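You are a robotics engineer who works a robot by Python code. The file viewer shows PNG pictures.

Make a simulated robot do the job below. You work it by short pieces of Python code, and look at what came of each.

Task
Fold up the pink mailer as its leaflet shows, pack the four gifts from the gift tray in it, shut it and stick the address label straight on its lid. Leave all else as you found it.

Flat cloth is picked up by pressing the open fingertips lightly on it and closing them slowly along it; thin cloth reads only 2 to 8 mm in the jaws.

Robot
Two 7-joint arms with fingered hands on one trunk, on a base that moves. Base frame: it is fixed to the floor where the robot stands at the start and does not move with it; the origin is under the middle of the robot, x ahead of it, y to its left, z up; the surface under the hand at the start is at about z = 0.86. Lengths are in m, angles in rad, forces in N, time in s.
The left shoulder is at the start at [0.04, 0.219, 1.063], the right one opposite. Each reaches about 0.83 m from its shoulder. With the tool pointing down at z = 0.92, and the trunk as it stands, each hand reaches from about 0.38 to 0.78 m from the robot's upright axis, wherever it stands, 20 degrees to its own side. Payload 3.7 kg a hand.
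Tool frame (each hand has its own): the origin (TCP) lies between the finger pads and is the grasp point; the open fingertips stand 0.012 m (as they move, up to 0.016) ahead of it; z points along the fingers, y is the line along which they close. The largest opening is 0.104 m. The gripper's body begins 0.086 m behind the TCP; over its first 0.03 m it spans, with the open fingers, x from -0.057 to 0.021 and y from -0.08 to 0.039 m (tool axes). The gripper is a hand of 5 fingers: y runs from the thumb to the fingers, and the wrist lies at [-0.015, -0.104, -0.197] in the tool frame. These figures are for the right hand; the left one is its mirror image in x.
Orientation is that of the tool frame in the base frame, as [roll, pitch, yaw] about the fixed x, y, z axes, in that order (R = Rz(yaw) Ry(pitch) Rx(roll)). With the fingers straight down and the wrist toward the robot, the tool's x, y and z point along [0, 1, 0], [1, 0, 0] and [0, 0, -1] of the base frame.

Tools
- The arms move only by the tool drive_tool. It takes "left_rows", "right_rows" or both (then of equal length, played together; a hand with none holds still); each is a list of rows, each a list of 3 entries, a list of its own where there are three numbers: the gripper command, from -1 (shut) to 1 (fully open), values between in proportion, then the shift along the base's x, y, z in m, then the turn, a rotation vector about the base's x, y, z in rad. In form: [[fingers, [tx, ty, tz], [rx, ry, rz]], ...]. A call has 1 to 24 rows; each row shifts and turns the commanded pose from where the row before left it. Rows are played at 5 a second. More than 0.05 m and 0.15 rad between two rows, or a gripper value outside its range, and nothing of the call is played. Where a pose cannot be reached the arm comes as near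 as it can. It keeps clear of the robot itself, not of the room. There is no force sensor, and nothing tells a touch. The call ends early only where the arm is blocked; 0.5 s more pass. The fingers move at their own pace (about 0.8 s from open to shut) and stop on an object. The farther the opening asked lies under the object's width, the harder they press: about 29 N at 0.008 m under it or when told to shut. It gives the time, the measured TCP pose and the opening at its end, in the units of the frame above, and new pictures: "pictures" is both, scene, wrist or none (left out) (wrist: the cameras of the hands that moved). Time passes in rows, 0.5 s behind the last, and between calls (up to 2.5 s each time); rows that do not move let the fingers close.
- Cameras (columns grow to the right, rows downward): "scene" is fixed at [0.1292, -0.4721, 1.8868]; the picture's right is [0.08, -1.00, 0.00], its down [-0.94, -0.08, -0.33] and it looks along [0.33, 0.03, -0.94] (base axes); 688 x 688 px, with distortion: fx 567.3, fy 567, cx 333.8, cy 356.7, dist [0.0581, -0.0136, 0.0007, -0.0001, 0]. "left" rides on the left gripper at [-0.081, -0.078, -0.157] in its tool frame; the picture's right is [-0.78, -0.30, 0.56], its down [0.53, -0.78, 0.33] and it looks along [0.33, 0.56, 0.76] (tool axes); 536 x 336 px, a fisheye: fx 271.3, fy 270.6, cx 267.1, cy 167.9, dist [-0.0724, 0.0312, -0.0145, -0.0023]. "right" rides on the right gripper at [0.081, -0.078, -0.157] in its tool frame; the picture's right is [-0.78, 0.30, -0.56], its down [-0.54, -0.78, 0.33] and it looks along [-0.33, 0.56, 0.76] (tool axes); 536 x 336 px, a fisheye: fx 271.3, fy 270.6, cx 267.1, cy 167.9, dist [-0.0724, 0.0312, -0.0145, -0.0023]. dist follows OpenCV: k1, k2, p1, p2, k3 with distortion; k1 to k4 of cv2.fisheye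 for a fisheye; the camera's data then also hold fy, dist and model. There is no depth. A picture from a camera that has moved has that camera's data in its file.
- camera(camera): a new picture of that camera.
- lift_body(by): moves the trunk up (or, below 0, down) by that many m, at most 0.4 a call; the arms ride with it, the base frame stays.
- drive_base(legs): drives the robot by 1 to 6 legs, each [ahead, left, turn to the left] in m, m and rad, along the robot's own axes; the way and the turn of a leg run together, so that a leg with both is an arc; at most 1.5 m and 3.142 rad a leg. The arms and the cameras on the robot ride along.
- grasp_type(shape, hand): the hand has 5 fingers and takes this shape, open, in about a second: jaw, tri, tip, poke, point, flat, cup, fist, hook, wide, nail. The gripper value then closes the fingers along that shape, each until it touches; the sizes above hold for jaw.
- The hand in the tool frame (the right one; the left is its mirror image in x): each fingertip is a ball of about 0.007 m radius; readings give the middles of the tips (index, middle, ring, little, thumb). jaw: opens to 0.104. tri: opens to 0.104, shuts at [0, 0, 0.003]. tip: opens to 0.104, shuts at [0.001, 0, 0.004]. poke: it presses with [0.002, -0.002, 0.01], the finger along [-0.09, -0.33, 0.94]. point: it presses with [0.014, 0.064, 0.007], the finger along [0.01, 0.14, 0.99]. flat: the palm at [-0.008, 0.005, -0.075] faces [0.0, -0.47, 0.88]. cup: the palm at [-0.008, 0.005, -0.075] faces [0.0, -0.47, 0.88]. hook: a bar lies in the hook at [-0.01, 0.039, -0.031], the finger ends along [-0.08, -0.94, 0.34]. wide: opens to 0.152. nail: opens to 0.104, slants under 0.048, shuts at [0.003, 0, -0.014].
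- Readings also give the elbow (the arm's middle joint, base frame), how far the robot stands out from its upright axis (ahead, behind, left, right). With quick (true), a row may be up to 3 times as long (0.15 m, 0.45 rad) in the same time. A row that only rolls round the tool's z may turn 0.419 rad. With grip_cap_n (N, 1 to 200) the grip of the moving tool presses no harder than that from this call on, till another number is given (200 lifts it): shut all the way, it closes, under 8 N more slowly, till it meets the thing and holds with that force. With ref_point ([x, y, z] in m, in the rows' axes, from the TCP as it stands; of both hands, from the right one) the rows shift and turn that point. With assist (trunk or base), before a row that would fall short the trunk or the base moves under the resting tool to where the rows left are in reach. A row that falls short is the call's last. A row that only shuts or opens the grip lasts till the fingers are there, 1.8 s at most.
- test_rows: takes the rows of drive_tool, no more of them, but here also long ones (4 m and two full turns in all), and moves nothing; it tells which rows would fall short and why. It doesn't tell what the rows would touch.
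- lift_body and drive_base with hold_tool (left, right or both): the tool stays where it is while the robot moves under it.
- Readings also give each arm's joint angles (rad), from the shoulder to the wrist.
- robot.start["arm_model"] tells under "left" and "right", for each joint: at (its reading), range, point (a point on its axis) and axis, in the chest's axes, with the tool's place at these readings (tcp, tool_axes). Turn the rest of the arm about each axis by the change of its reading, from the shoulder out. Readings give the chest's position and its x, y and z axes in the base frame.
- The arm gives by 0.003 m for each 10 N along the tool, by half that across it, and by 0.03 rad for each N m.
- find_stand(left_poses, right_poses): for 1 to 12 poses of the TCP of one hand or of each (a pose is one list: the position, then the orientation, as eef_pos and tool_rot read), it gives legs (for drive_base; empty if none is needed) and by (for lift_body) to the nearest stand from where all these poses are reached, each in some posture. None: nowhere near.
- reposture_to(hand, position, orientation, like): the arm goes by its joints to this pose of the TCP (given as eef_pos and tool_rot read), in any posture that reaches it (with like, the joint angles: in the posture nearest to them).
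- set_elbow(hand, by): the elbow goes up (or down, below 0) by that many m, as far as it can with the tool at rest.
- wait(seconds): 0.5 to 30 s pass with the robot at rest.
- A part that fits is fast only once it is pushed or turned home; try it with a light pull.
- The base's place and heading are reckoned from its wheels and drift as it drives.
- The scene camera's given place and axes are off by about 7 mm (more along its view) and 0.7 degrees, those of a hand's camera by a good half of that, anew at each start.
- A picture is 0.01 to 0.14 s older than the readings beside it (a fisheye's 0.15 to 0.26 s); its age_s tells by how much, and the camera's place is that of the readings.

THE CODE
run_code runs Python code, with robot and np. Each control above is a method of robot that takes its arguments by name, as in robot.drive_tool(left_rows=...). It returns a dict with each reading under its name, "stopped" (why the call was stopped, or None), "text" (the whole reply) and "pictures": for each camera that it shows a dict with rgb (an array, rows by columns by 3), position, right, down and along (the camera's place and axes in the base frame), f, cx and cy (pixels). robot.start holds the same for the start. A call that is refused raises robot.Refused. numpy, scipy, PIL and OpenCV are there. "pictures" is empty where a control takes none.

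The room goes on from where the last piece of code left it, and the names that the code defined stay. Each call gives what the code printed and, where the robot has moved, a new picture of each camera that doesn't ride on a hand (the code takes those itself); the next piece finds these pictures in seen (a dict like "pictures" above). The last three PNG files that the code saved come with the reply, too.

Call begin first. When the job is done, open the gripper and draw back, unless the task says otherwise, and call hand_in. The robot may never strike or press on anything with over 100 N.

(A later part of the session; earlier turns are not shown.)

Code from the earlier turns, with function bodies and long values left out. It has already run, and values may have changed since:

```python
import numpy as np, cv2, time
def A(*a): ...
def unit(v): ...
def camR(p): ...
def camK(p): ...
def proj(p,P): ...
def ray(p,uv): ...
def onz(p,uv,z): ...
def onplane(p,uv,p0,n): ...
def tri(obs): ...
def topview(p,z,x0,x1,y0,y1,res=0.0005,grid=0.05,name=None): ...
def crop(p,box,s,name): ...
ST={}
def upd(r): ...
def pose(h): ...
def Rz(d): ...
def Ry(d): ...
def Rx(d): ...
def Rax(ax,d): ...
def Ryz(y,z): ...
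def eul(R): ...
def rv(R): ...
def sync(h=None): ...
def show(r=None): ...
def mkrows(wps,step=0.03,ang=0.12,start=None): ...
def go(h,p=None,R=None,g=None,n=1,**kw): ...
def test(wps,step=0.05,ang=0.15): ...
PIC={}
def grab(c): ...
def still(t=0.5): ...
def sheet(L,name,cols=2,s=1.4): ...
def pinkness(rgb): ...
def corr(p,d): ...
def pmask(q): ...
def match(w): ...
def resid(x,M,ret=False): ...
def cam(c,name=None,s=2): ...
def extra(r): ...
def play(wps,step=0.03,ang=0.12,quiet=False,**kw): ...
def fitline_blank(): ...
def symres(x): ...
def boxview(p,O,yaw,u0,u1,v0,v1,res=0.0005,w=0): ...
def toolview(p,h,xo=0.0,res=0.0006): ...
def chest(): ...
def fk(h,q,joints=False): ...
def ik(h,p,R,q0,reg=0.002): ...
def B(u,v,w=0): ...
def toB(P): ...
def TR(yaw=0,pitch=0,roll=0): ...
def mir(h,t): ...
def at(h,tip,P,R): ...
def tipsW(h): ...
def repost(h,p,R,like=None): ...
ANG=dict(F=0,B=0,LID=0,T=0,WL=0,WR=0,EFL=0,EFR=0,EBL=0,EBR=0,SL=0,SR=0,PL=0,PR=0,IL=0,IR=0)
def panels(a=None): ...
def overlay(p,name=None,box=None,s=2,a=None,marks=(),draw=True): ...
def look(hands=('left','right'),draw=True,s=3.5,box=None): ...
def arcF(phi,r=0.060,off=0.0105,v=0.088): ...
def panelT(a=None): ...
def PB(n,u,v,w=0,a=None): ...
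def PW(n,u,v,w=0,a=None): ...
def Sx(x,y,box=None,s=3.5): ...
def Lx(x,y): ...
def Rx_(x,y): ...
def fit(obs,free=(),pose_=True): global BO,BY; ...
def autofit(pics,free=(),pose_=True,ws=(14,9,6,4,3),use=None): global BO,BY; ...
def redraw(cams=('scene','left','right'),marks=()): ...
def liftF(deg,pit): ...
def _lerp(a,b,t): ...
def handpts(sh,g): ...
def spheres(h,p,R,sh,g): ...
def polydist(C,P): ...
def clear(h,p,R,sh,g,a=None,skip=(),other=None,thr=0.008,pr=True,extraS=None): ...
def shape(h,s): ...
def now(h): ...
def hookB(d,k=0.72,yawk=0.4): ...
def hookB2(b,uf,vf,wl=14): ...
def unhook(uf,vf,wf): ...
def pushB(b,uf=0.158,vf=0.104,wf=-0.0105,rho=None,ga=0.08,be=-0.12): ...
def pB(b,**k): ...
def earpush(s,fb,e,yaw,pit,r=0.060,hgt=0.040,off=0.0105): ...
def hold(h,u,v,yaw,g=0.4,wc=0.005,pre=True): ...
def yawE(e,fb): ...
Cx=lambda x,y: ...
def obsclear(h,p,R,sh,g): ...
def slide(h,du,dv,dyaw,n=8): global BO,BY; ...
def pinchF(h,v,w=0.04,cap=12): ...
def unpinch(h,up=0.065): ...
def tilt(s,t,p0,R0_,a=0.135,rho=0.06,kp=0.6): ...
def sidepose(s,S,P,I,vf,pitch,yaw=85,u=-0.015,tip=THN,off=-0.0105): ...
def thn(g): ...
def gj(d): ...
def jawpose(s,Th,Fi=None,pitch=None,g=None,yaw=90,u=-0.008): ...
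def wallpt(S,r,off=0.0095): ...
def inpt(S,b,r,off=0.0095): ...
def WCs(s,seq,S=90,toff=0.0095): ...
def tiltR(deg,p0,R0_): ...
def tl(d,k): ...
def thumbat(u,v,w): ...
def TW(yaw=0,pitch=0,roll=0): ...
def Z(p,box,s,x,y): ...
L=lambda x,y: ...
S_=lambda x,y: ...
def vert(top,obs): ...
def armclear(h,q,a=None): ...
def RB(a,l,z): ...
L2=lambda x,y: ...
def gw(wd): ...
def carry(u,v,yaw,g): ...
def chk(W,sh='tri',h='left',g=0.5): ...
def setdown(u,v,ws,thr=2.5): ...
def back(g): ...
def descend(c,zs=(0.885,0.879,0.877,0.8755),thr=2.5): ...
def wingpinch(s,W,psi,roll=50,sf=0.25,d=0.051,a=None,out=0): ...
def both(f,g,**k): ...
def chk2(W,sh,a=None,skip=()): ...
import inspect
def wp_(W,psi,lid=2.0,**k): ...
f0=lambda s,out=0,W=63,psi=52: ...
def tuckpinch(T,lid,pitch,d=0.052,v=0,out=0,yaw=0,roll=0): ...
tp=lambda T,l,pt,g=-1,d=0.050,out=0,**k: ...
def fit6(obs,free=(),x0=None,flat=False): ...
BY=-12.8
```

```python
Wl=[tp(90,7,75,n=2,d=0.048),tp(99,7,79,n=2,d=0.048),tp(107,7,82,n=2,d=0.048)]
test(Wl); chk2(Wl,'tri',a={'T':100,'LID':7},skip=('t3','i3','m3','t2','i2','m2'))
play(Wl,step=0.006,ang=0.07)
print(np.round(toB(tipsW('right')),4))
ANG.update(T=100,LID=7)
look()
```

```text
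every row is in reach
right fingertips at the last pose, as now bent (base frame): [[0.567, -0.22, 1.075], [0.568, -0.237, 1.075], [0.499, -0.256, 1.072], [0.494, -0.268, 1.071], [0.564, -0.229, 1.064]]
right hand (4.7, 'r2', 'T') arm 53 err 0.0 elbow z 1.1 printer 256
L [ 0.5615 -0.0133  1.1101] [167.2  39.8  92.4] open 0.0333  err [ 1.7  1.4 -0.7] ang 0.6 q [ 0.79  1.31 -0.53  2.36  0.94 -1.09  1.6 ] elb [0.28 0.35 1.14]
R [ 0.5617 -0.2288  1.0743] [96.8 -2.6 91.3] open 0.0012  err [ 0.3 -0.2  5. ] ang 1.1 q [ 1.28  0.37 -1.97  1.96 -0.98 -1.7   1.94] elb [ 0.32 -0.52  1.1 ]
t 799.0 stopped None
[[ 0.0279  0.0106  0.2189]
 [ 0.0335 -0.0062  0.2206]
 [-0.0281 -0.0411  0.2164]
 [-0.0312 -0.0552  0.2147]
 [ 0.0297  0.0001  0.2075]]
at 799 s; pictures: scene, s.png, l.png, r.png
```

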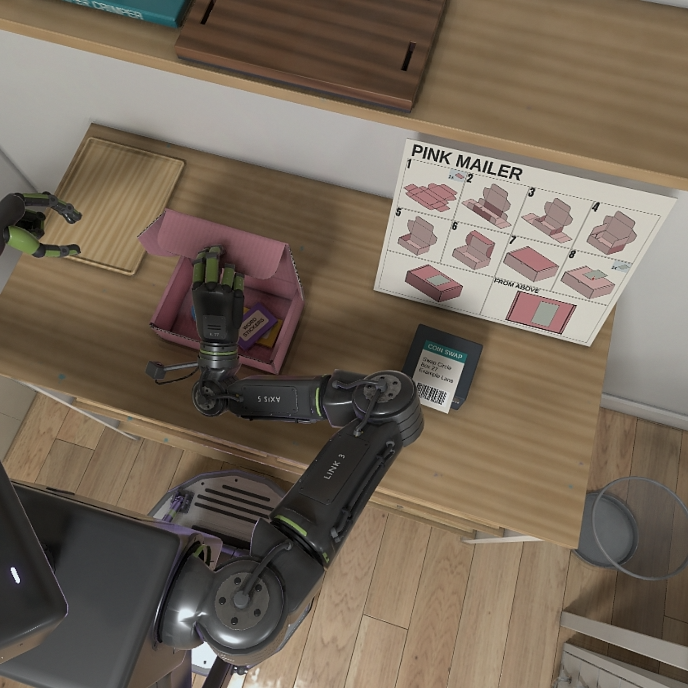

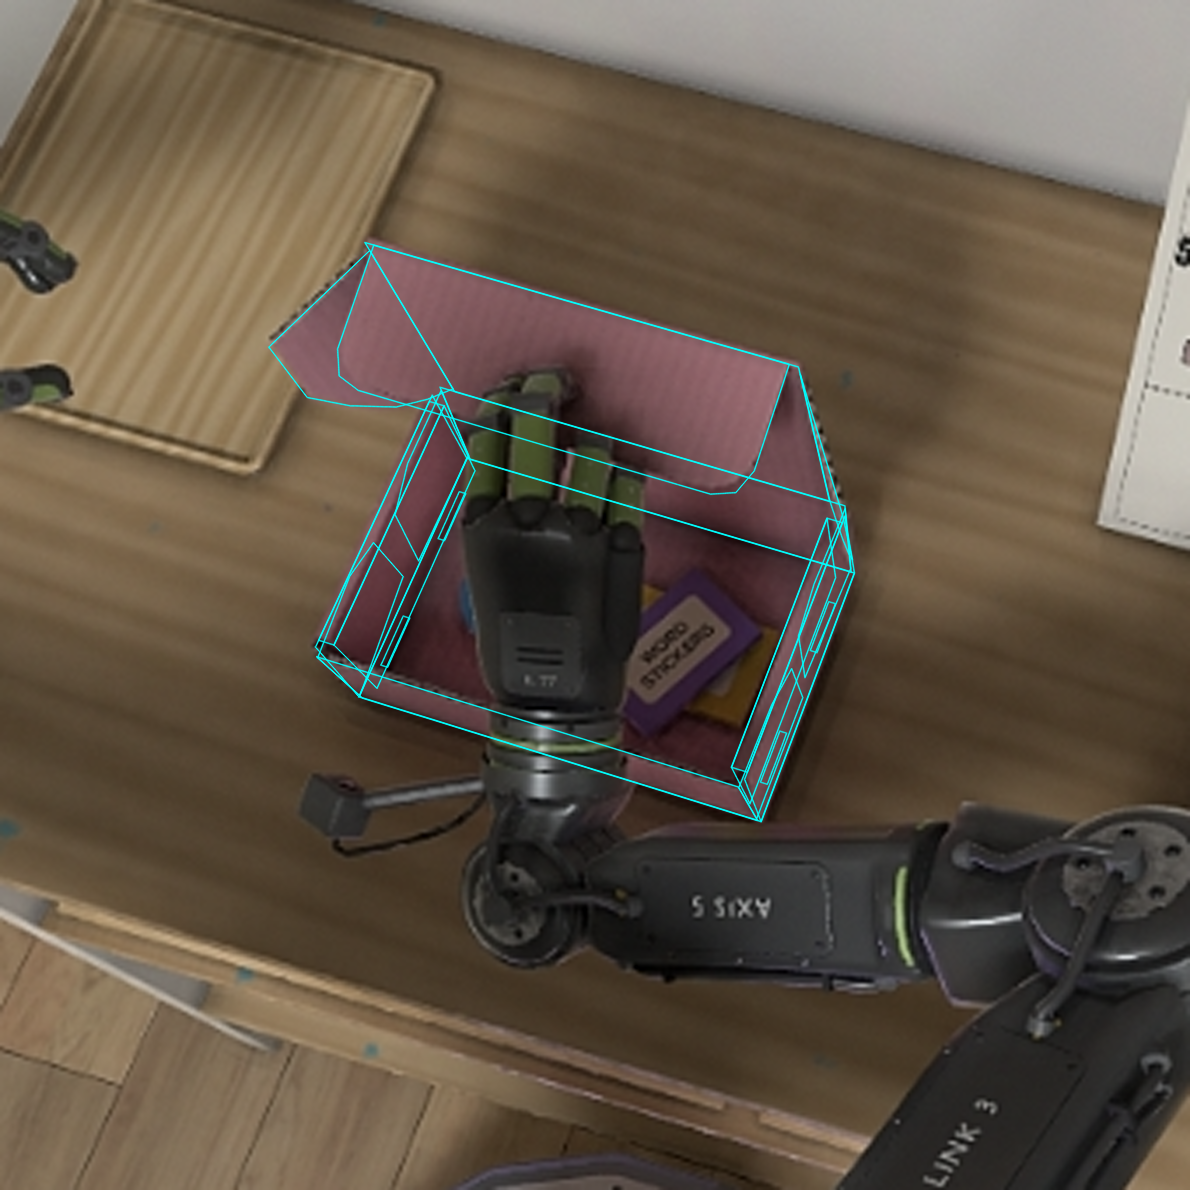

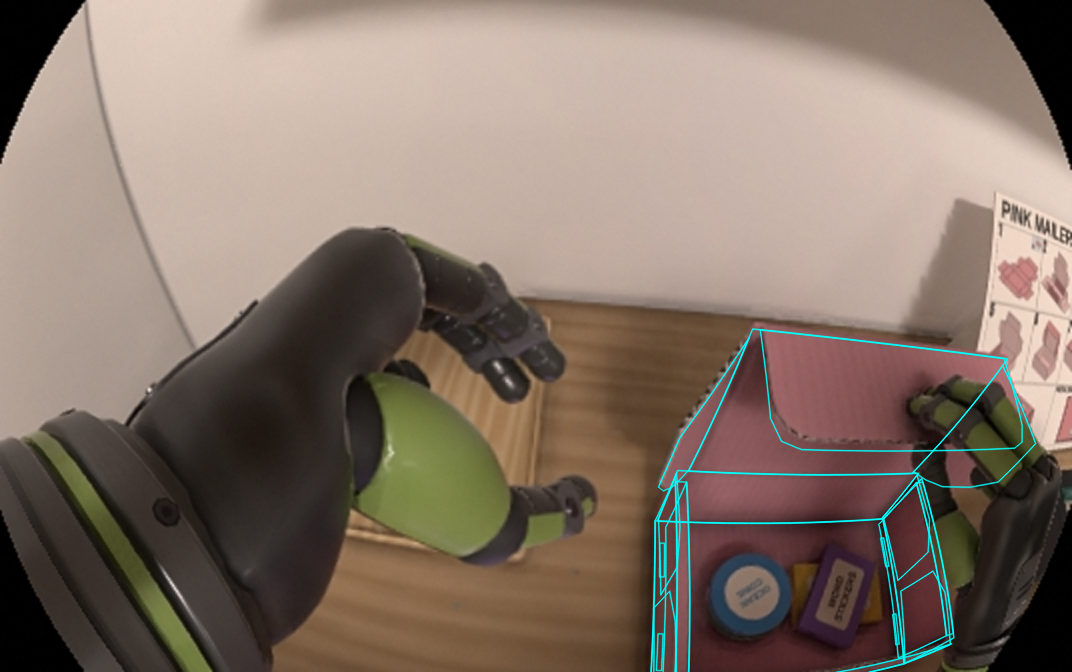

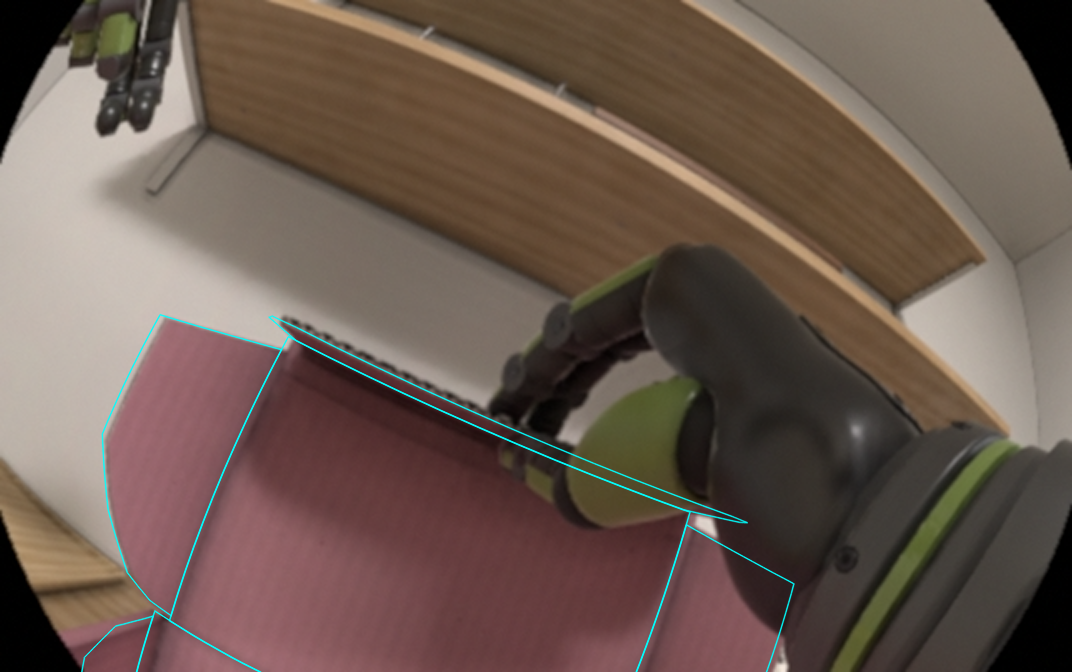

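```python
play([tp(109,7,82,n=1,d=0.048),tp(109,7,82,n=2,d=0.048),tp(90,7,78,n=3,d=0.048),tp(74,7,72,n=3,d=0.048)],step=0.006,ang=0.07)
ANG.update(T=72,LID=7)
Wl=[tp(74,7,72,g=-0.3,n=4,d=0.048),tp(74,7,72,g=-0.3,d=0.048,out=0.055),{'right':(B(-0.05,-0.08,0.30),TR(0,45,20),-0.3)}]
chk2(Wl[1:],'tri')
play(Wl,step=0.018)
cam('left');cam('right');cam('scene')
autofit([PIC['left'],PIC['right'],PIC['scene']],['LID','T','WL','WR'],pose_=True,ws=(14,9,6,4,3))
look()
```

```text
L [ 0.5616 -0.014   1.1102] [167.5  39.6  92.7] open 0.0333  err [ 1.8  0.7 -0.6] ang 0.5 q [ 0.79  1.31 -0.53  2.36  0.94 -1.09  1.6 ] elb [0.28 0.35 1.14]
R [ 0.5636 -0.2297  1.0963] [107.4  -4.6  91. ] open 0.0032  err [ 2.6 -1.2 -0.8] ang 0.1 q [ 1.36  0.41 -1.85  2.11 -0.7  -1.64  1.85] elb [ 0.32 -0.53  1.12]
t 801.7 stopped None
right hand (3.0, 't3', 'T') arm 119 err 0.04 elbow z 1.06 printer 280
NOTE: ['right hand out of reach, approached as far as the arm can: row 11 (row 11: joint 4 at its end (1 is at the shoulder); short by 0.007 m and 0.035 rad)']
STOPPED: None
L [ 0.562  -0.0136  1.1098] [167.5  39.6  92.7] open 0.0333  err [ 2.2  1.1 -1. ] ang 0.5 q [ 0.8   1.31 -0.53  2.36  0.95 -1.09  1.6 ] elb [0.28 0.35 1.14]
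R [ 0.4908 -0.2614  1.1372] [121.1  -9.5  91.6] open 0.0355  err [ 23.4  26.5 -23.6] ang 12.8 q [ 1.4   0.59 -1.61  2.51 -0.31 -1.7   1.69] elb [ 0.29 -0.57  1.14]
t 806.0 stopped None
BO [ 0.535  -0.2237  0.8608] BY -14.83 {'LID': 2.7, 'T': 66.1, 'WL': 55.5, 'WR': 53.7} n 712 med 0.59
at 806 s; pictures: scene, s.png, l.png, r.png
```

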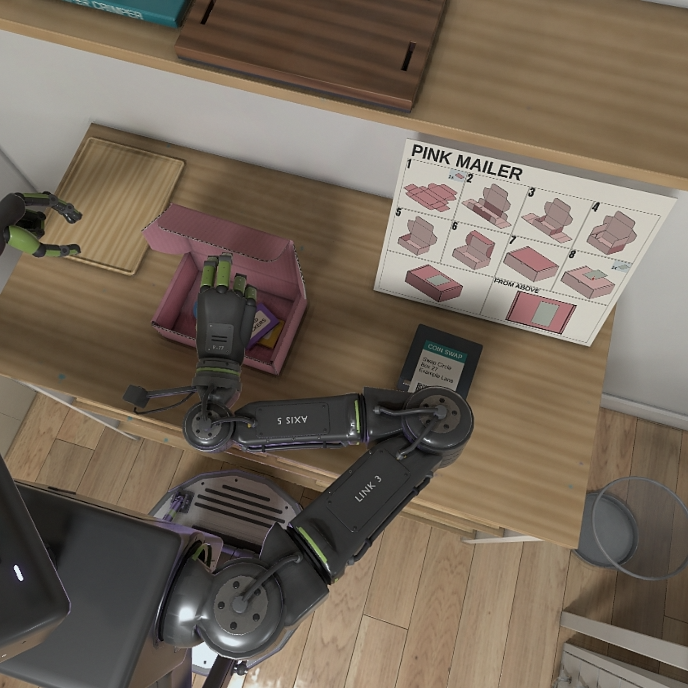

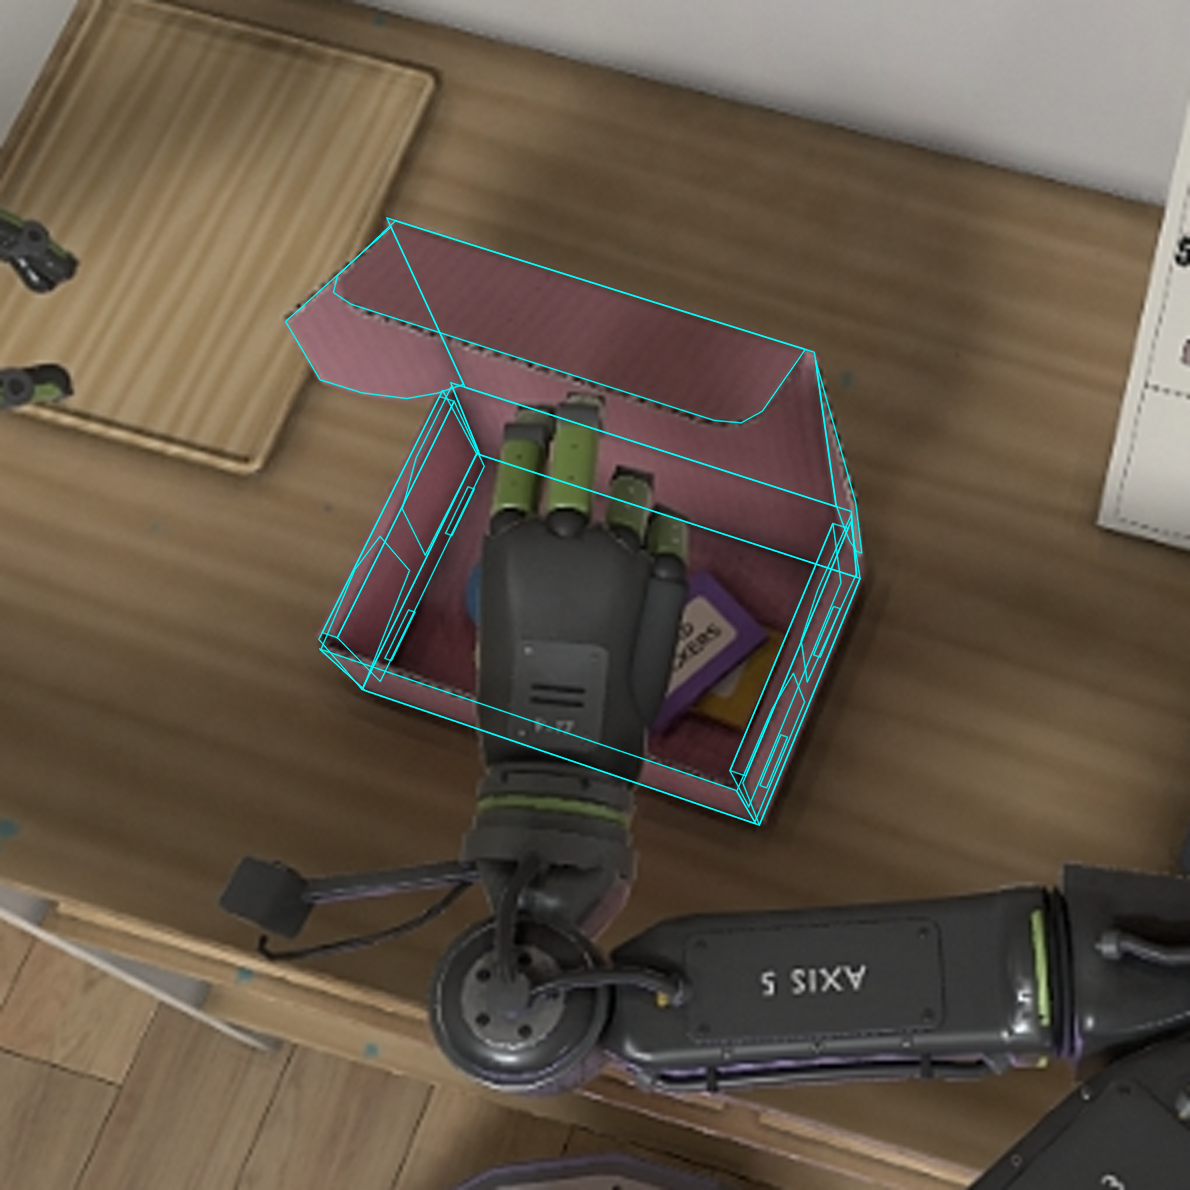

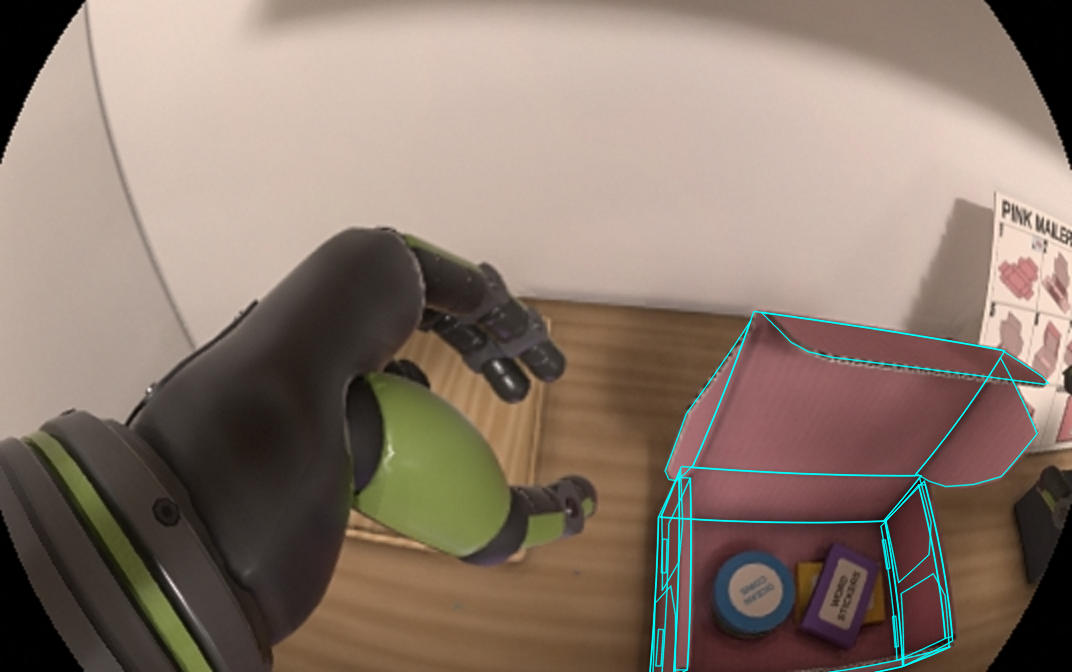

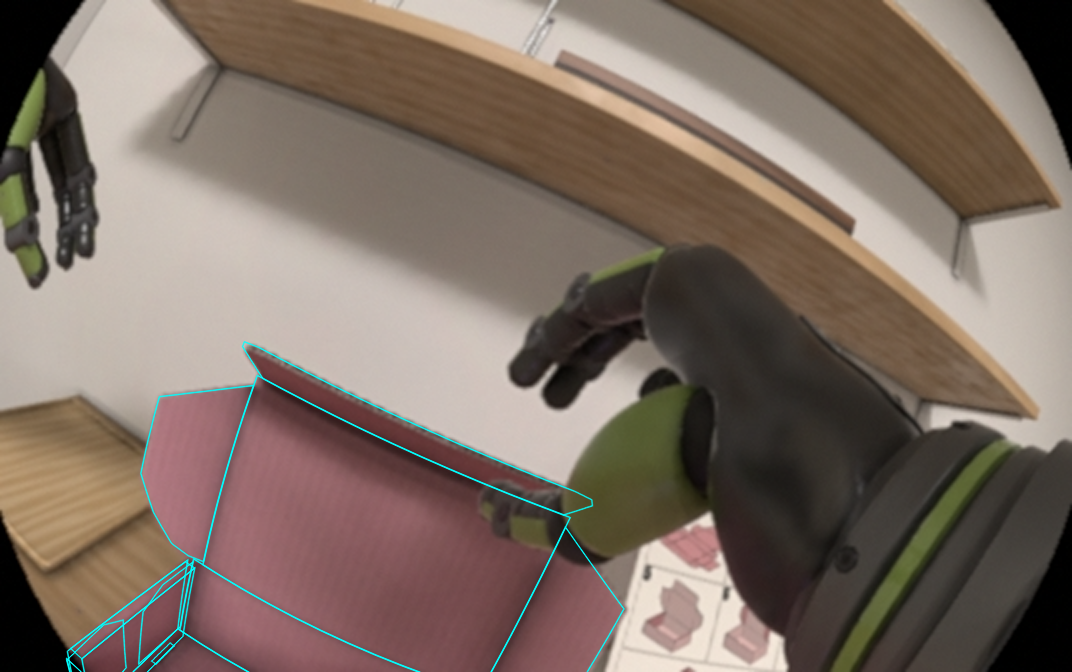

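```python
sync('right') if len(inspect.signature(sync).parameters) else sync()
ANG.update(T=68,B=86,LID=2.2,WL=55,WR=54)
print(np.round(panels({k:0 for k in ANG})['WL'][:,:2],4)); print(np.round(panels({k:0 for k in ANG})['T'][:,:2],4)); print(np.round(panels({k:0 for k in ANG})['F'][:,:2],4))
from scipy.optimize import brentq
def lidang(phi): return 180-ANG['B']-phi
def tipc(sh,g,k):
    S,N=handpts(sh,g); return S[N==k+'3'][-1,:3]
def corner(s,phi,W,ypr,g=None,st=0.112,d=0.042,gap=0.0,sh='tri',off=0.0):
    h='left' if s>0 else 'right'; n='WL' if s>0 else 'WR'; a={'LID':lidang(phi),'WL':W,'WR':W}
    C=PB(n,0.15+st,s*(0.1075+d),-0.003-0.0075-off,a); R=TR(-s*ypr[0],ypr[1],-s*ypr[2]); Rb=Rz(-BY)@R
    T=panelT(a)['LID']; Ti=np.linalg.inv(T)
    def fing(g):
        p=C-Rb@mir(h,tipc(sh,g,'t')); S,N=handpts(sh,g); m=np.isin(N,['i3','m3','i2','m2'])
        X=(p+mir(h,S[m,:3])@Rb.T)@Ti[:3,:3].T+Ti[:3,3]; dd=-X[:,2]-0.003-S[m,3]; j=dd.argmin(); return dd[j],X[j],N[m][j],p
    if g is None:
        try: g=brentq(lambda g:fing(g)[0]-gap,-0.9,1.0)
        except ValueError: g=1.0
    dd,X,nm,p=fing(g)
    return B(*p),R,g,(round(dd*1000,1),str(nm),round(X[0]-0.15,3),round(X[1],3)),a
def rep(phi,W,ypr,q=None,**k):
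    out=[]
    for s,h in((-1,'right'),(1,'left')):
        p,R,g,inf,a=corner(s,phi,W,ypr,**k); p2,R2,g2,_,_=corner(-s,phi,W,ypr,**k)
        qq,e,ea,elb=ik(h,p,R,q[h] if q else ST[h+'_joint angles'])
        if q: q[h]=qq
        c=clear(h,p,R,'tri',g,a,skip=('t3','i3'),other=('left' if s<0 else 'right',p2,R2,'tri',g2),thr=0.03,pr=False)
        print(h[0],phi,ypr,'g %.2f'%g,inf,'err %.3f'%(e+ea/3),np.round(qq,2),'elbz %.2f'%elb[2],armclear(h,qq,a)[0],c[:3])
q={h_:np.array([1.3,0.7,-1.2,1.9,0.8,-1.4,0.9]) for h_ in('left','right')}
for phi,ypr in[(90,(45,5,15)),(75,(45,12,15)),(60,(46,20,15)),(45,(48,27,15)),(32,(50,33,15))]: rep(phi,95,ypr,q)
```

```text
[[0.153  0.1075]
 [0.158  0.122 ]
 [0.168  0.138 ]
 [0.192  0.157 ]
 [0.219  0.172 ]
 [0.271  0.172 ]
 [0.293  0.1075]]
[[ 0.3   -0.103]
 [ 0.3    0.103]
 [ 0.352  0.103]
 [ 0.364  0.098]
 [ 0.368  0.087]
 [ 0.368 -0.087]
 [ 0.364 -0.098]
 [ 0.352 -0.103]]
[[-0.077  -0.116 ]
 [-0.077   0.116 ]
 [-0.1486  0.116 ]
 [-0.1486 -0.116 ]]
r 90 (45, 5, 15) g 0.28 (np.float64(-0.0), 'i3', np.float64(0.12), np.float64(-0.052)) err 0.000 [ 1.22  0.61 -0.9   1.58  1.42 -1.26  0.16] elbz 1.11 115 [(1.3, 'r2', 'LID'), (1.8, 'r3', 'LID'), (3.3, 'r2', 'WR')]
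l 90 (45, 5, 15) g 0.28 (np.float64(-0.0), 'i3', np.float64(0.12), np.float64(0.052)) err 0.000 [ 1.21  0.57 -0.84  1.45  1.5  -1.33 -0.05] elbz 1.10 115 [(1.3, 'r2', 'LID'), (1.8, 'r3', 'LID'), (3.3, 'r2', 'WL')]
r 75 (45, 12, 15) g 0.24 (np.float64(-0.0), 'i3', np.float64(0.115), np.float64(-0.055)) err 0.000 [ 1.09  0.72 -0.86  1.79  1.38 -1.11  0.21] elbz 1.09 121 [(7.6, 't2', 'WR'), (7.8, 'r2', 'LID'), (7.8, 'r2', 'WR')]
l 75 (45, 12, 15) g 0.24 (np.float64(-0.0), 'i3', np.float64(0.115), np.float64(0.055)) err 0.000 [ 1.07  0.68 -0.78  1.67  1.5  -1.2  -0.03] elbz 1.08 121 [(7.6, 't2', 'WL'), (7.8, 'r2', 'LID'), (7.8, 'r2', 'WL')]
r 60 (46, 20, 15) g 0.19 (np.float64(-0.0), 'i3', np.float64(0.112), np.float64(-0.058)) err 0.000 [ 0.92  0.82 -0.81  1.95  1.34 -0.92  0.19] elbz 1.06 128 [(9.7, 't2', 'WR'), (10.6, 'm3', 'LID'), (11.6, 'i2', 'LID')]
l 60 (46, 20, 15) g 0.19 (np.float64(-0.0), 'i3', np.float64(0.112), np.float64(0.058)) err 0.000 [ 0.89  0.78 -0.7   1.82  1.53 -1.03 -0.1 ] elbz 1.05 128 [(9.7, 't2', 'WL'), (10.6, 'm3', 'LID'), (11.6, 'i2', 'LID')]
r 45 (48, 27, 15) g 0.16 (np.float64(-0.0), 'i3', np.float64(0.108), np.float64(-0.06)) err 0.000 [ 0.76  0.89 -0.78  2.03  1.35 -0.72  0.07] elbz 1.05 131 [(8.3, 'm3', 'LID'), (11.4, 't2', 'WR'), (13.5, 'i2', 'LID')]
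l 45 (48, 27, 15) g 0.16 (np.float64(0.0), 'i3', np.float64(0.108), np.float64(0.06)) err 0.000 [ 0.7   0.84 -0.63  1.89  1.6  -0.88 -0.27] elbz 1.03 131 [(8.3, 'm3', 'LID'), (11.4, 't2', 'WL'), (13.5, 'i2', 'LID')]
r 32 (50, 33, 15) g 0.13 (np.float64(0.0), 'i3', np.float64(0.104), np.float64(-0.063)) err 0.000 [ 0.61  0.93 -0.76  2.03  1.47 -0.55 -0.16] elbz 1.03 133 [(5.9, 'm3', 'LID'), (13.0, 't2', 'WR'), (14.8, 'i2', 'LID')]
l 32 (50, 33, 15) g 0.13 (np.float64(0.0), 'i3', np.float64(0.104), np.float64(0.063)) err 0.000 [ 0.54  0.83 -0.55  1.89  1.72 -0.8  -0.5 ] elbz 1.01 133 [(5.9, 'm3', 'LID'), (13.0, 't2', 'WL'), (14.8, 'i2', 'LID')]
at 806 s; pictures: none, as the robot has not moved
```

```python
def rep(phi,W,ypr,q=None,sh='jaw',skip=('t3','i3'),**k):
    for s,h in((-1,'right'),(1,'left')):
        p,R,g,inf,a=corner(s,phi,W,ypr,sh=sh,**k); p2,R2,g2,_,_=corner(-s,phi,W,ypr,sh=sh,**k)
        qq,e,ea,elb=ik(h,p,R,q[h] if q else ST[h+'_joint angles'])
        if q: q[h]=qq
        c=clear(h,p,R,sh,g,a,skip=skip,other=('left' if s<0 else 'right',p2,R2,sh,g2),thr=0.03,pr=False)
        print(h[0],phi,W,ypr,'g %.2f'%g,[float(x) if not isinstance(x,str) else x for x in inf],'err %.3f'%(e+ea/3),np.round(qq,2),'elb',np.round(elb,2),armclear(h,qq,a)[0],c[:3] if s<0 else '')
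q={h_:np.array([1.3,0.7,-1.2,1.9,0.8,-1.4,0.9]) for h_ in('left','right')}
rep(91,54,(30,8,20),q,off=0.008,gap=0.012)
rep(91,54,(30,8,20),q,gap=0.004)
rep(90,75,(36,8,18),q,gap=0.002)
for phi,ypr in[(90,(42,8,15)),(75,(42,13,15)),(60,(42,18,15)),(45,(42,24,15)),(32,(42,30,15))]: rep(phi,95,ypr,q)
```

```text
r 91 54 (30, 8, 20) g -0.19 [12.0, 'i3', 0.122, -0.114] err 0.000 [ 1.17  0.77 -0.89  1.66  1.38 -1.12  0.37] elb [ 0.24 -0.61  1.11] 146 [(13.1, 't2', 'WR'), (21.9, 'i2', 'LID'), (21.9, 'i2', 'WR')]
l 91 54 (30, 8, 20) g -0.19 [12.0, 'i3', 0.122, 0.114] err 0.000 [ 1.16  0.7  -0.81  1.5   1.47 -1.2   0.12] elb [0.42 0.21 1.1 ] 146 
r 91 54 (30, 8, 20) g -0.26 [4.0, 'i3', 0.121, -0.109] err 0.000 [ 1.16  0.77 -0.89  1.69  1.36 -1.12  0.4 ] elb [ 0.24 -0.61  1.11] 143 [(5.2, 't2', 'WR'), (13.4, 'i2', 'LID'), (13.4, 'i2', 'WR')]
l 91 54 (30, 8, 20) g -0.26 [4.0, 'i3', 0.121, 0.109] err 0.000 [ 1.15  0.71 -0.81  1.53  1.46 -1.2   0.15] elb [0.42 0.21 1.1 ] 143 
r 90 75 (36, 8, 18) g -0.00 [2.0, 'i3', 0.122, -0.084] err 0.000 [ 1.18  0.72 -0.91  1.68  1.39 -1.14  0.32] elb [ 0.25 -0.6   1.11] 131 [(8.5, 't2', 'WR'), (11.6, 'i2', 'LID'), (13.3, 'i2', 'T')]
l 90 75 (36, 8, 18) g -0.00 [2.0, 'i3', 0.122, 0.084] err 0.000 [ 1.17  0.67 -0.83  1.53  1.49 -1.23  0.08] elb [0.42 0.2  1.1 ] 131 
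r 90 95 (42, 8, 15) g 0.21 [0.0, 'i3', 0.123, -0.058] err 0.000 [ 1.21  0.66 -0.93  1.65  1.4  -1.17  0.23] elb [ 0.27 -0.59  1.11] 117 [(7.1, 'i2', 'LID'), (7.5, 't2', 'WR'), (7.7, 'i2', 'T')]
l 90 95 (42, 8, 15) g 0.21 [0.0, 'i3', 0.123, 0.058] err 0.000 [ 1.19  0.62 -0.85  1.52  1.49 -1.25  0.  ] elb [0.43 0.19 1.1 ] 117 
r 75 95 (42, 13, 15) g 0.16 [0.0, 'i3', 0.116, -0.061] err 0.000 [ 1.1   0.76 -0.91  1.84  1.34 -1.05  0.3 ] elb [ 0.23 -0.61  1.09] 121 [(8.7, 't2', 'WR'), (10.0, 'i2', 'LID'), (11.8, 'm3', 'LID')]
l 75 95 (42, 13, 15) g 0.16 [0.0, 'i3', 0.116, 0.061] err 0.000 [ 1.07  0.72 -0.8   1.71  1.48 -1.14  0.04] elb [0.41 0.22 1.08] 121 
r 60 95 (42, 18, 15) g 0.13 [0.0, 'i3', 0.108, -0.063] err 0.000 [ 0.98  0.85 -0.89  1.98  1.26 -0.92  0.33] elb [ 0.2  -0.62  1.08] 127 [(9.7, 't2', 'WR'), (9.8, 'm3', 'LID'), (12.4, 'i2', 'LID')]
l 60 95 (42, 18, 15) g 0.13 [0.0, 'i3', 0.108, 0.063] err 0.000 [ 0.93  0.81 -0.77  1.86  1.46 -1.    0.03] elb [0.38 0.25 1.06] 127 
r 45 95 (42, 24, 15) g 0.10 [0.0, 'i3', 0.101, -0.065] err 0.000 [ 0.82  0.92 -0.87  2.08  1.16 -0.73  0.34] elb [ 0.17 -0.63  1.06] 129 [(7.4, 'm3', 'LID'), (10.8, 't2', 'WR'), (14.3, 'i2', 'LID')]
l 45 95 (42, 24, 15) g 0.10 [0.0, 'i3', 0.101, 0.065] err 0.000 [ 0.76  0.89 -0.73  1.95  1.46 -0.82 -0.05] elb [0.35 0.27 1.05] 129 
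r 32 95 (42, 30, 15) g 0.09 [0.0, 'i3', 0.096, -0.068] err 0.000 [ 0.67  0.96 -0.86  2.11  1.07 -0.54  0.31] elb [ 0.14 -0.63  1.05] 130 [(5.0, 'm3', 'LID'), (11.5, 'r3', 'LID'), (11.9, 't2', 'WR')]
l 32 95 (42, 30, 15) g 0.09 [0.0, 'i3', 0.096, 0.068] err 0.000 [ 0.61  0.93 -0.69  1.98  1.51 -0.65 -0.19] elb [0.32 0.28 1.03] 130
at 806 s; pictures: none, as the robot has not moved
```

```python
def cp(s,phi,W,ypr,g=None,up=0,dv=0,**k):
    p,R,g,inf,a=corner(s,phi,W,ypr,g=g,sh='jaw',**k); return p-R[:,2]*up+Rz(BY)@A(0,dv,0),R,g
def cb(*a,n=None,**k):
    w={'left':cp(1,*a,**k),'right':cp(-1,*a,**k)}
    if n: w['n']=n
    return w
Wl=[{'right':(B(-0.01,-0.12,0.30),TR(5,35,20),-0.3),'left':(B(0.03,0.21,0.29),TR(-5,10,-25),-0.3)},
    {'right':(B(0.04,-0.20,0.30),TR(30,10,20),-0.3),'left':(B(0.04,0.20,0.30),TR(-30,10,-20),-0.3)}]
test(Wl); chk2(Wl,'tri')
play(Wl,step=0.03)
shape('left','jaw'); shape('right','jaw'); sync('left'); sync('right')
Wl=[cb(91,54,(40,8,17),g=0.3,off=0.012,up=0.06),cb(91,54,(40,8,17),g=0.3,off=0.012)]
test(Wl); chk2(Wl,'jaw')
play(Wl[:1],step=0.025)
cam('left');cam('right');cam('scene')
autofit([PIC['left'],PIC['right'],PIC['scene']],['LID','T','WL','WR'],pose_=True,ws=(6,4,3))
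look()
```

```text
right hand would fall short: row 1, 2, 3, 4 (row 1: joint 4 at its end (1 is at the shoulder); short by 0.018 m and 0.087 rad; another posture of the arm reaches the last pose; with assist the robot looks for a place from which the rows are in reach)
left fingertips at the last pose, as now bent (base frame): [[0.638, -0.064, 1.164], [0.651, -0.054, 1.159], [0.647, 0.0, 1.202], [0.655, 0.011, 1.205], [0.608, -0.023, 1.154]]
right fingertips at the last pose, as now bent (base frame): [[0.544, -0.411, 1.165], [0.549, -0.427, 1.159], [0.52, -0.471, 1.202], [0.521, -0.484, 1.205], [0.498, -0.432, 1.154]]
left hand (40, '', '') arm 259 err 0.0 elbow z 1.13 printer 558
right hand (40, '', '') arm 205 err 0.016 elbow z 1.12 printer 244
NOTE: ['right hand out of reach, approached as far as the arm can: row 1 (row 1: joint 4 at its end (1 is at the shoulder); short by 0.014 m and 0.07 rad)']
STOPPED: None
L [ 0.574  -0.0162  1.1201] [166.8  36.7  86.9] open 0.0333  err [-50.9  24.4 -40.7] ang 49.4 q [ 0.87  1.26 -0.55  2.27  1.06 -1.1   1.4 ] elb [0.29 0.34 1.13]
R [ 0.4913 -0.2617  1.1379] [121.7  -9.4  91.4] open 0.0355  err [-31.2 165.5 -22.9] ang 55.5 q [ 1.4   0.6  -1.6   2.52 -0.29 -1.7   1.68] elb [ 0.29 -0.58  1.14]
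t 806.8 stopped None
every row is in reach
left fingertips at the last pose, as now bent (base frame): [[0.684, -0.181, 1.061], [0.7, -0.174, 1.056], [0.715, -0.165, 1.055], [0.729, -0.15, 1.069], [0.625, -0.083, 1.045]]
right fingertips at the last pose, as now bent (base frame): [[0.644, -0.339, 1.061], [0.653, -0.353, 1.055], [0.66, -0.367, 1.054], [0.664, -0.388, 1.067], [0.542, -0.393, 1.044]]
left hand (13.3, 't3', 'WL') arm 143 err 0.0 elbow z 1.1 printer 444
right hand (12.6, 't3', 'WR') arm 143 err 0.001 elbow z 1.16 printer 212
L [ 0.6684 -0.1142  1.1092] [171.9  16.8  32.5] open 0.0697  err [-0.5 -3.  -2. ] ang 0.4 q [ 1.31  0.61 -0.77  1.29  1.57 -1.39 -0.13] elb [0.44 0.18 1.14]
R [ 0.5963 -0.3902  1.1073] [171.7 -17.1 117.3] open 0.0689  err [ 0.5 -2.6 -3.9] ang 0.4 q [ 1.76  0.81 -1.59  1.48  1.96 -0.9   0.04] elb [ 0.24 -0.62  1.24]
t 814.3 stopped None
BO [ 0.5355 -0.2249  0.8608] BY -14.64 {'LID': 2.1, 'T': 67.7, 'WL': 55.5, 'WR': 54.8} n 1168 med 0.64
at 814 s; pictures: scene, s.png, l.png, r.png
```

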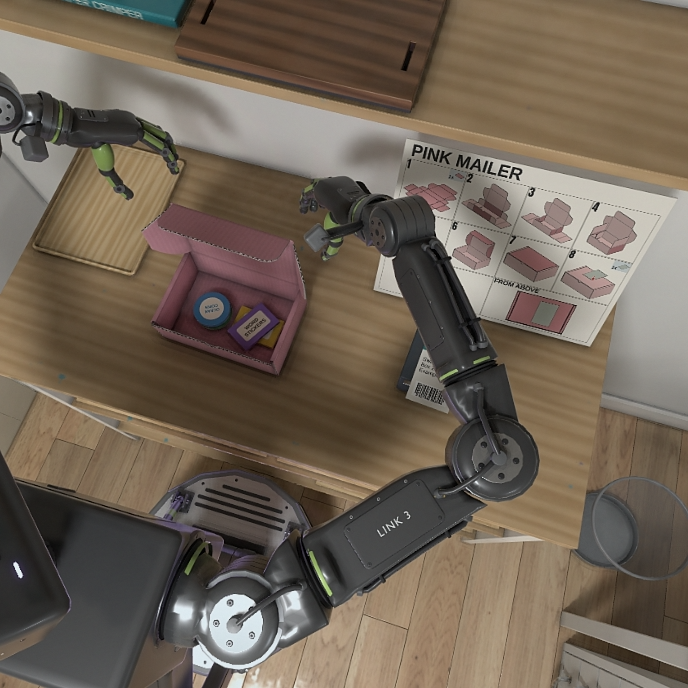

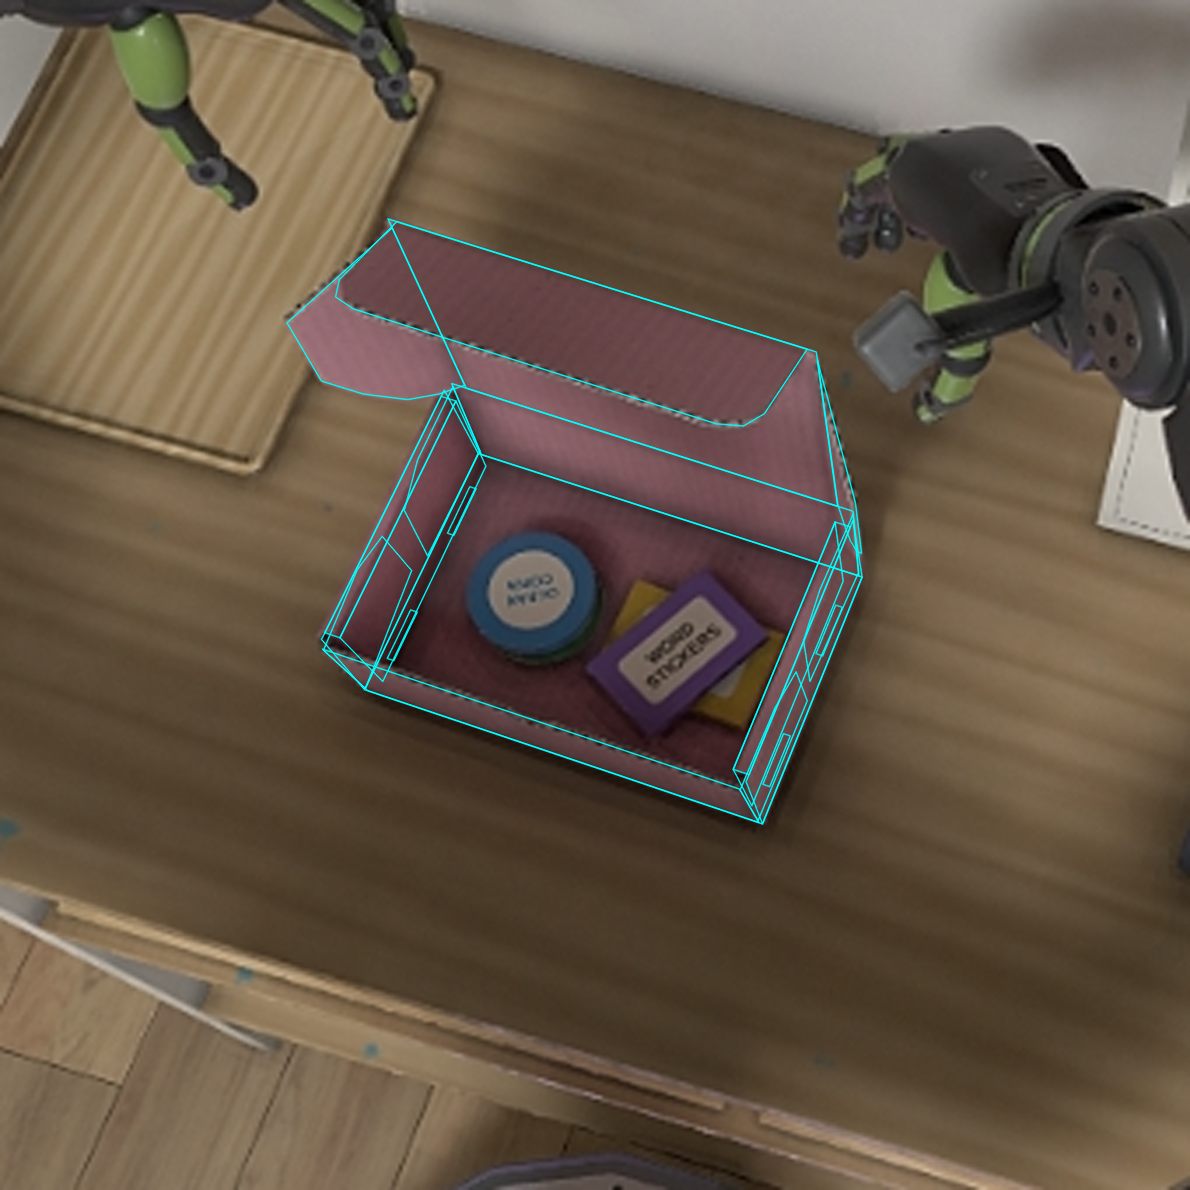

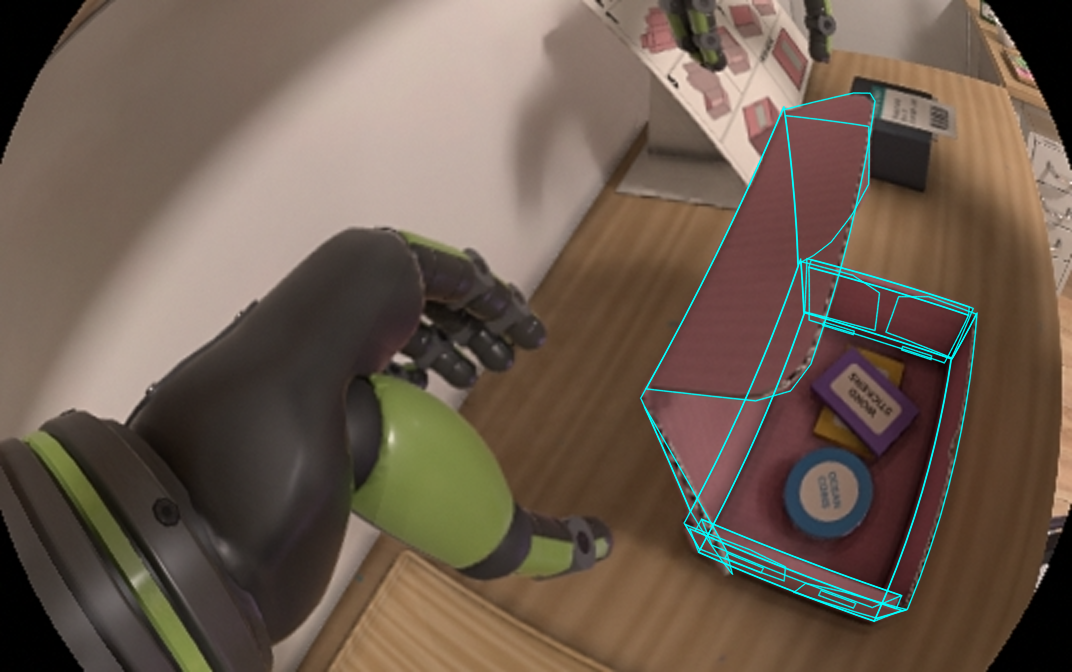

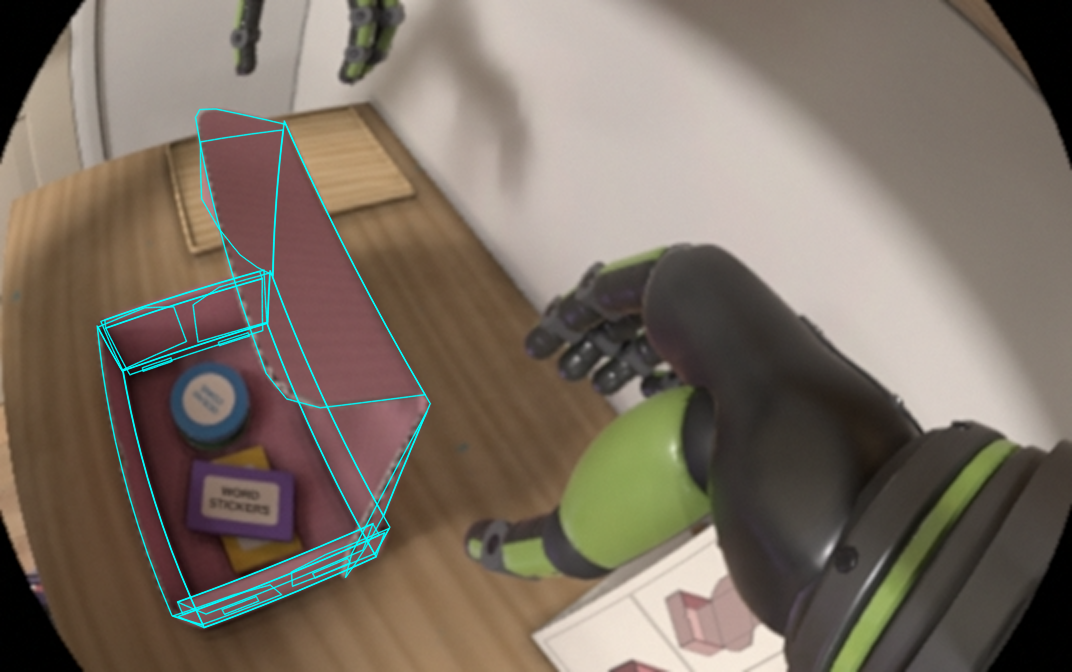

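```python
def ok(W,**k):
    import io,contextlib
    f=io.StringIO()
    with contextlib.redirect_stdout(f): test(W)
    t=f.getvalue(); good='every row' in t
    if not good: print(t[:600])
    return good
Y0=(40,8,17)
Wl=[cb(91,55,Y0,g=0.3,off=0.010),cb(91,55,Y0,g=0.3,off=0.0,n=2),cb(91,65,Y0,g=0.28,n=2),cb(90.5,75,Y0,g=0.26,n=2),cb(90,85,(41,8,16),g=0.24,n=2),cb(89,96,(42,8,15),g=0.22,n=2)]
assert ok(Wl)
play(Wl,step=0.012,grip_cap_n=200)
for hh in ('left','right'): print(np.round(toB(tipsW(hh))[[0,4]],4))
ANG.update(WL=88,WR=88,LID=5)
cam('left');cam('right');cam('scene')
autofit([PIC['left'],PIC['right'],PIC['scene']],['LID','T','WL','WR'],pose_=True,ws=(9,6,4,3))
look()
```

```text
L [ 0.6227 -0.1587  1.0517] [171.7  14.7  30.8] open 0.063  err [ 0.2 -1.8 -1.4] ang 0.4 q [ 1.15  0.62 -0.81  1.54  1.46 -1.26 -0.01] elb [0.43 0.18 1.1 ]
R [ 0.578  -0.3288  1.0512] [171.6 -15.2 119.3] open 0.0656  err [-0.2 -2.1 -1.9] ang 0.5 q [ 1.72  0.78 -1.69  1.67  1.76 -0.72  0.25] elb [ 0.25 -0.62  1.23]
t 818.0 stopped None
[[0.0914 0.0556 0.1946]
 [0.0409 0.1123 0.1827]]
[[ 0.0919 -0.0597  0.1932]
 [ 0.0362 -0.118   0.1815]]
BO [ 0.5258 -0.2242  0.8608] BY -14.54 {'LID': 4.6, 'T': 66.5, 'WL': 85.2, 'WR': 96.2} n 920 med 0.72
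at 818 s; pictures: scene, s.png, l.png, r.png
```

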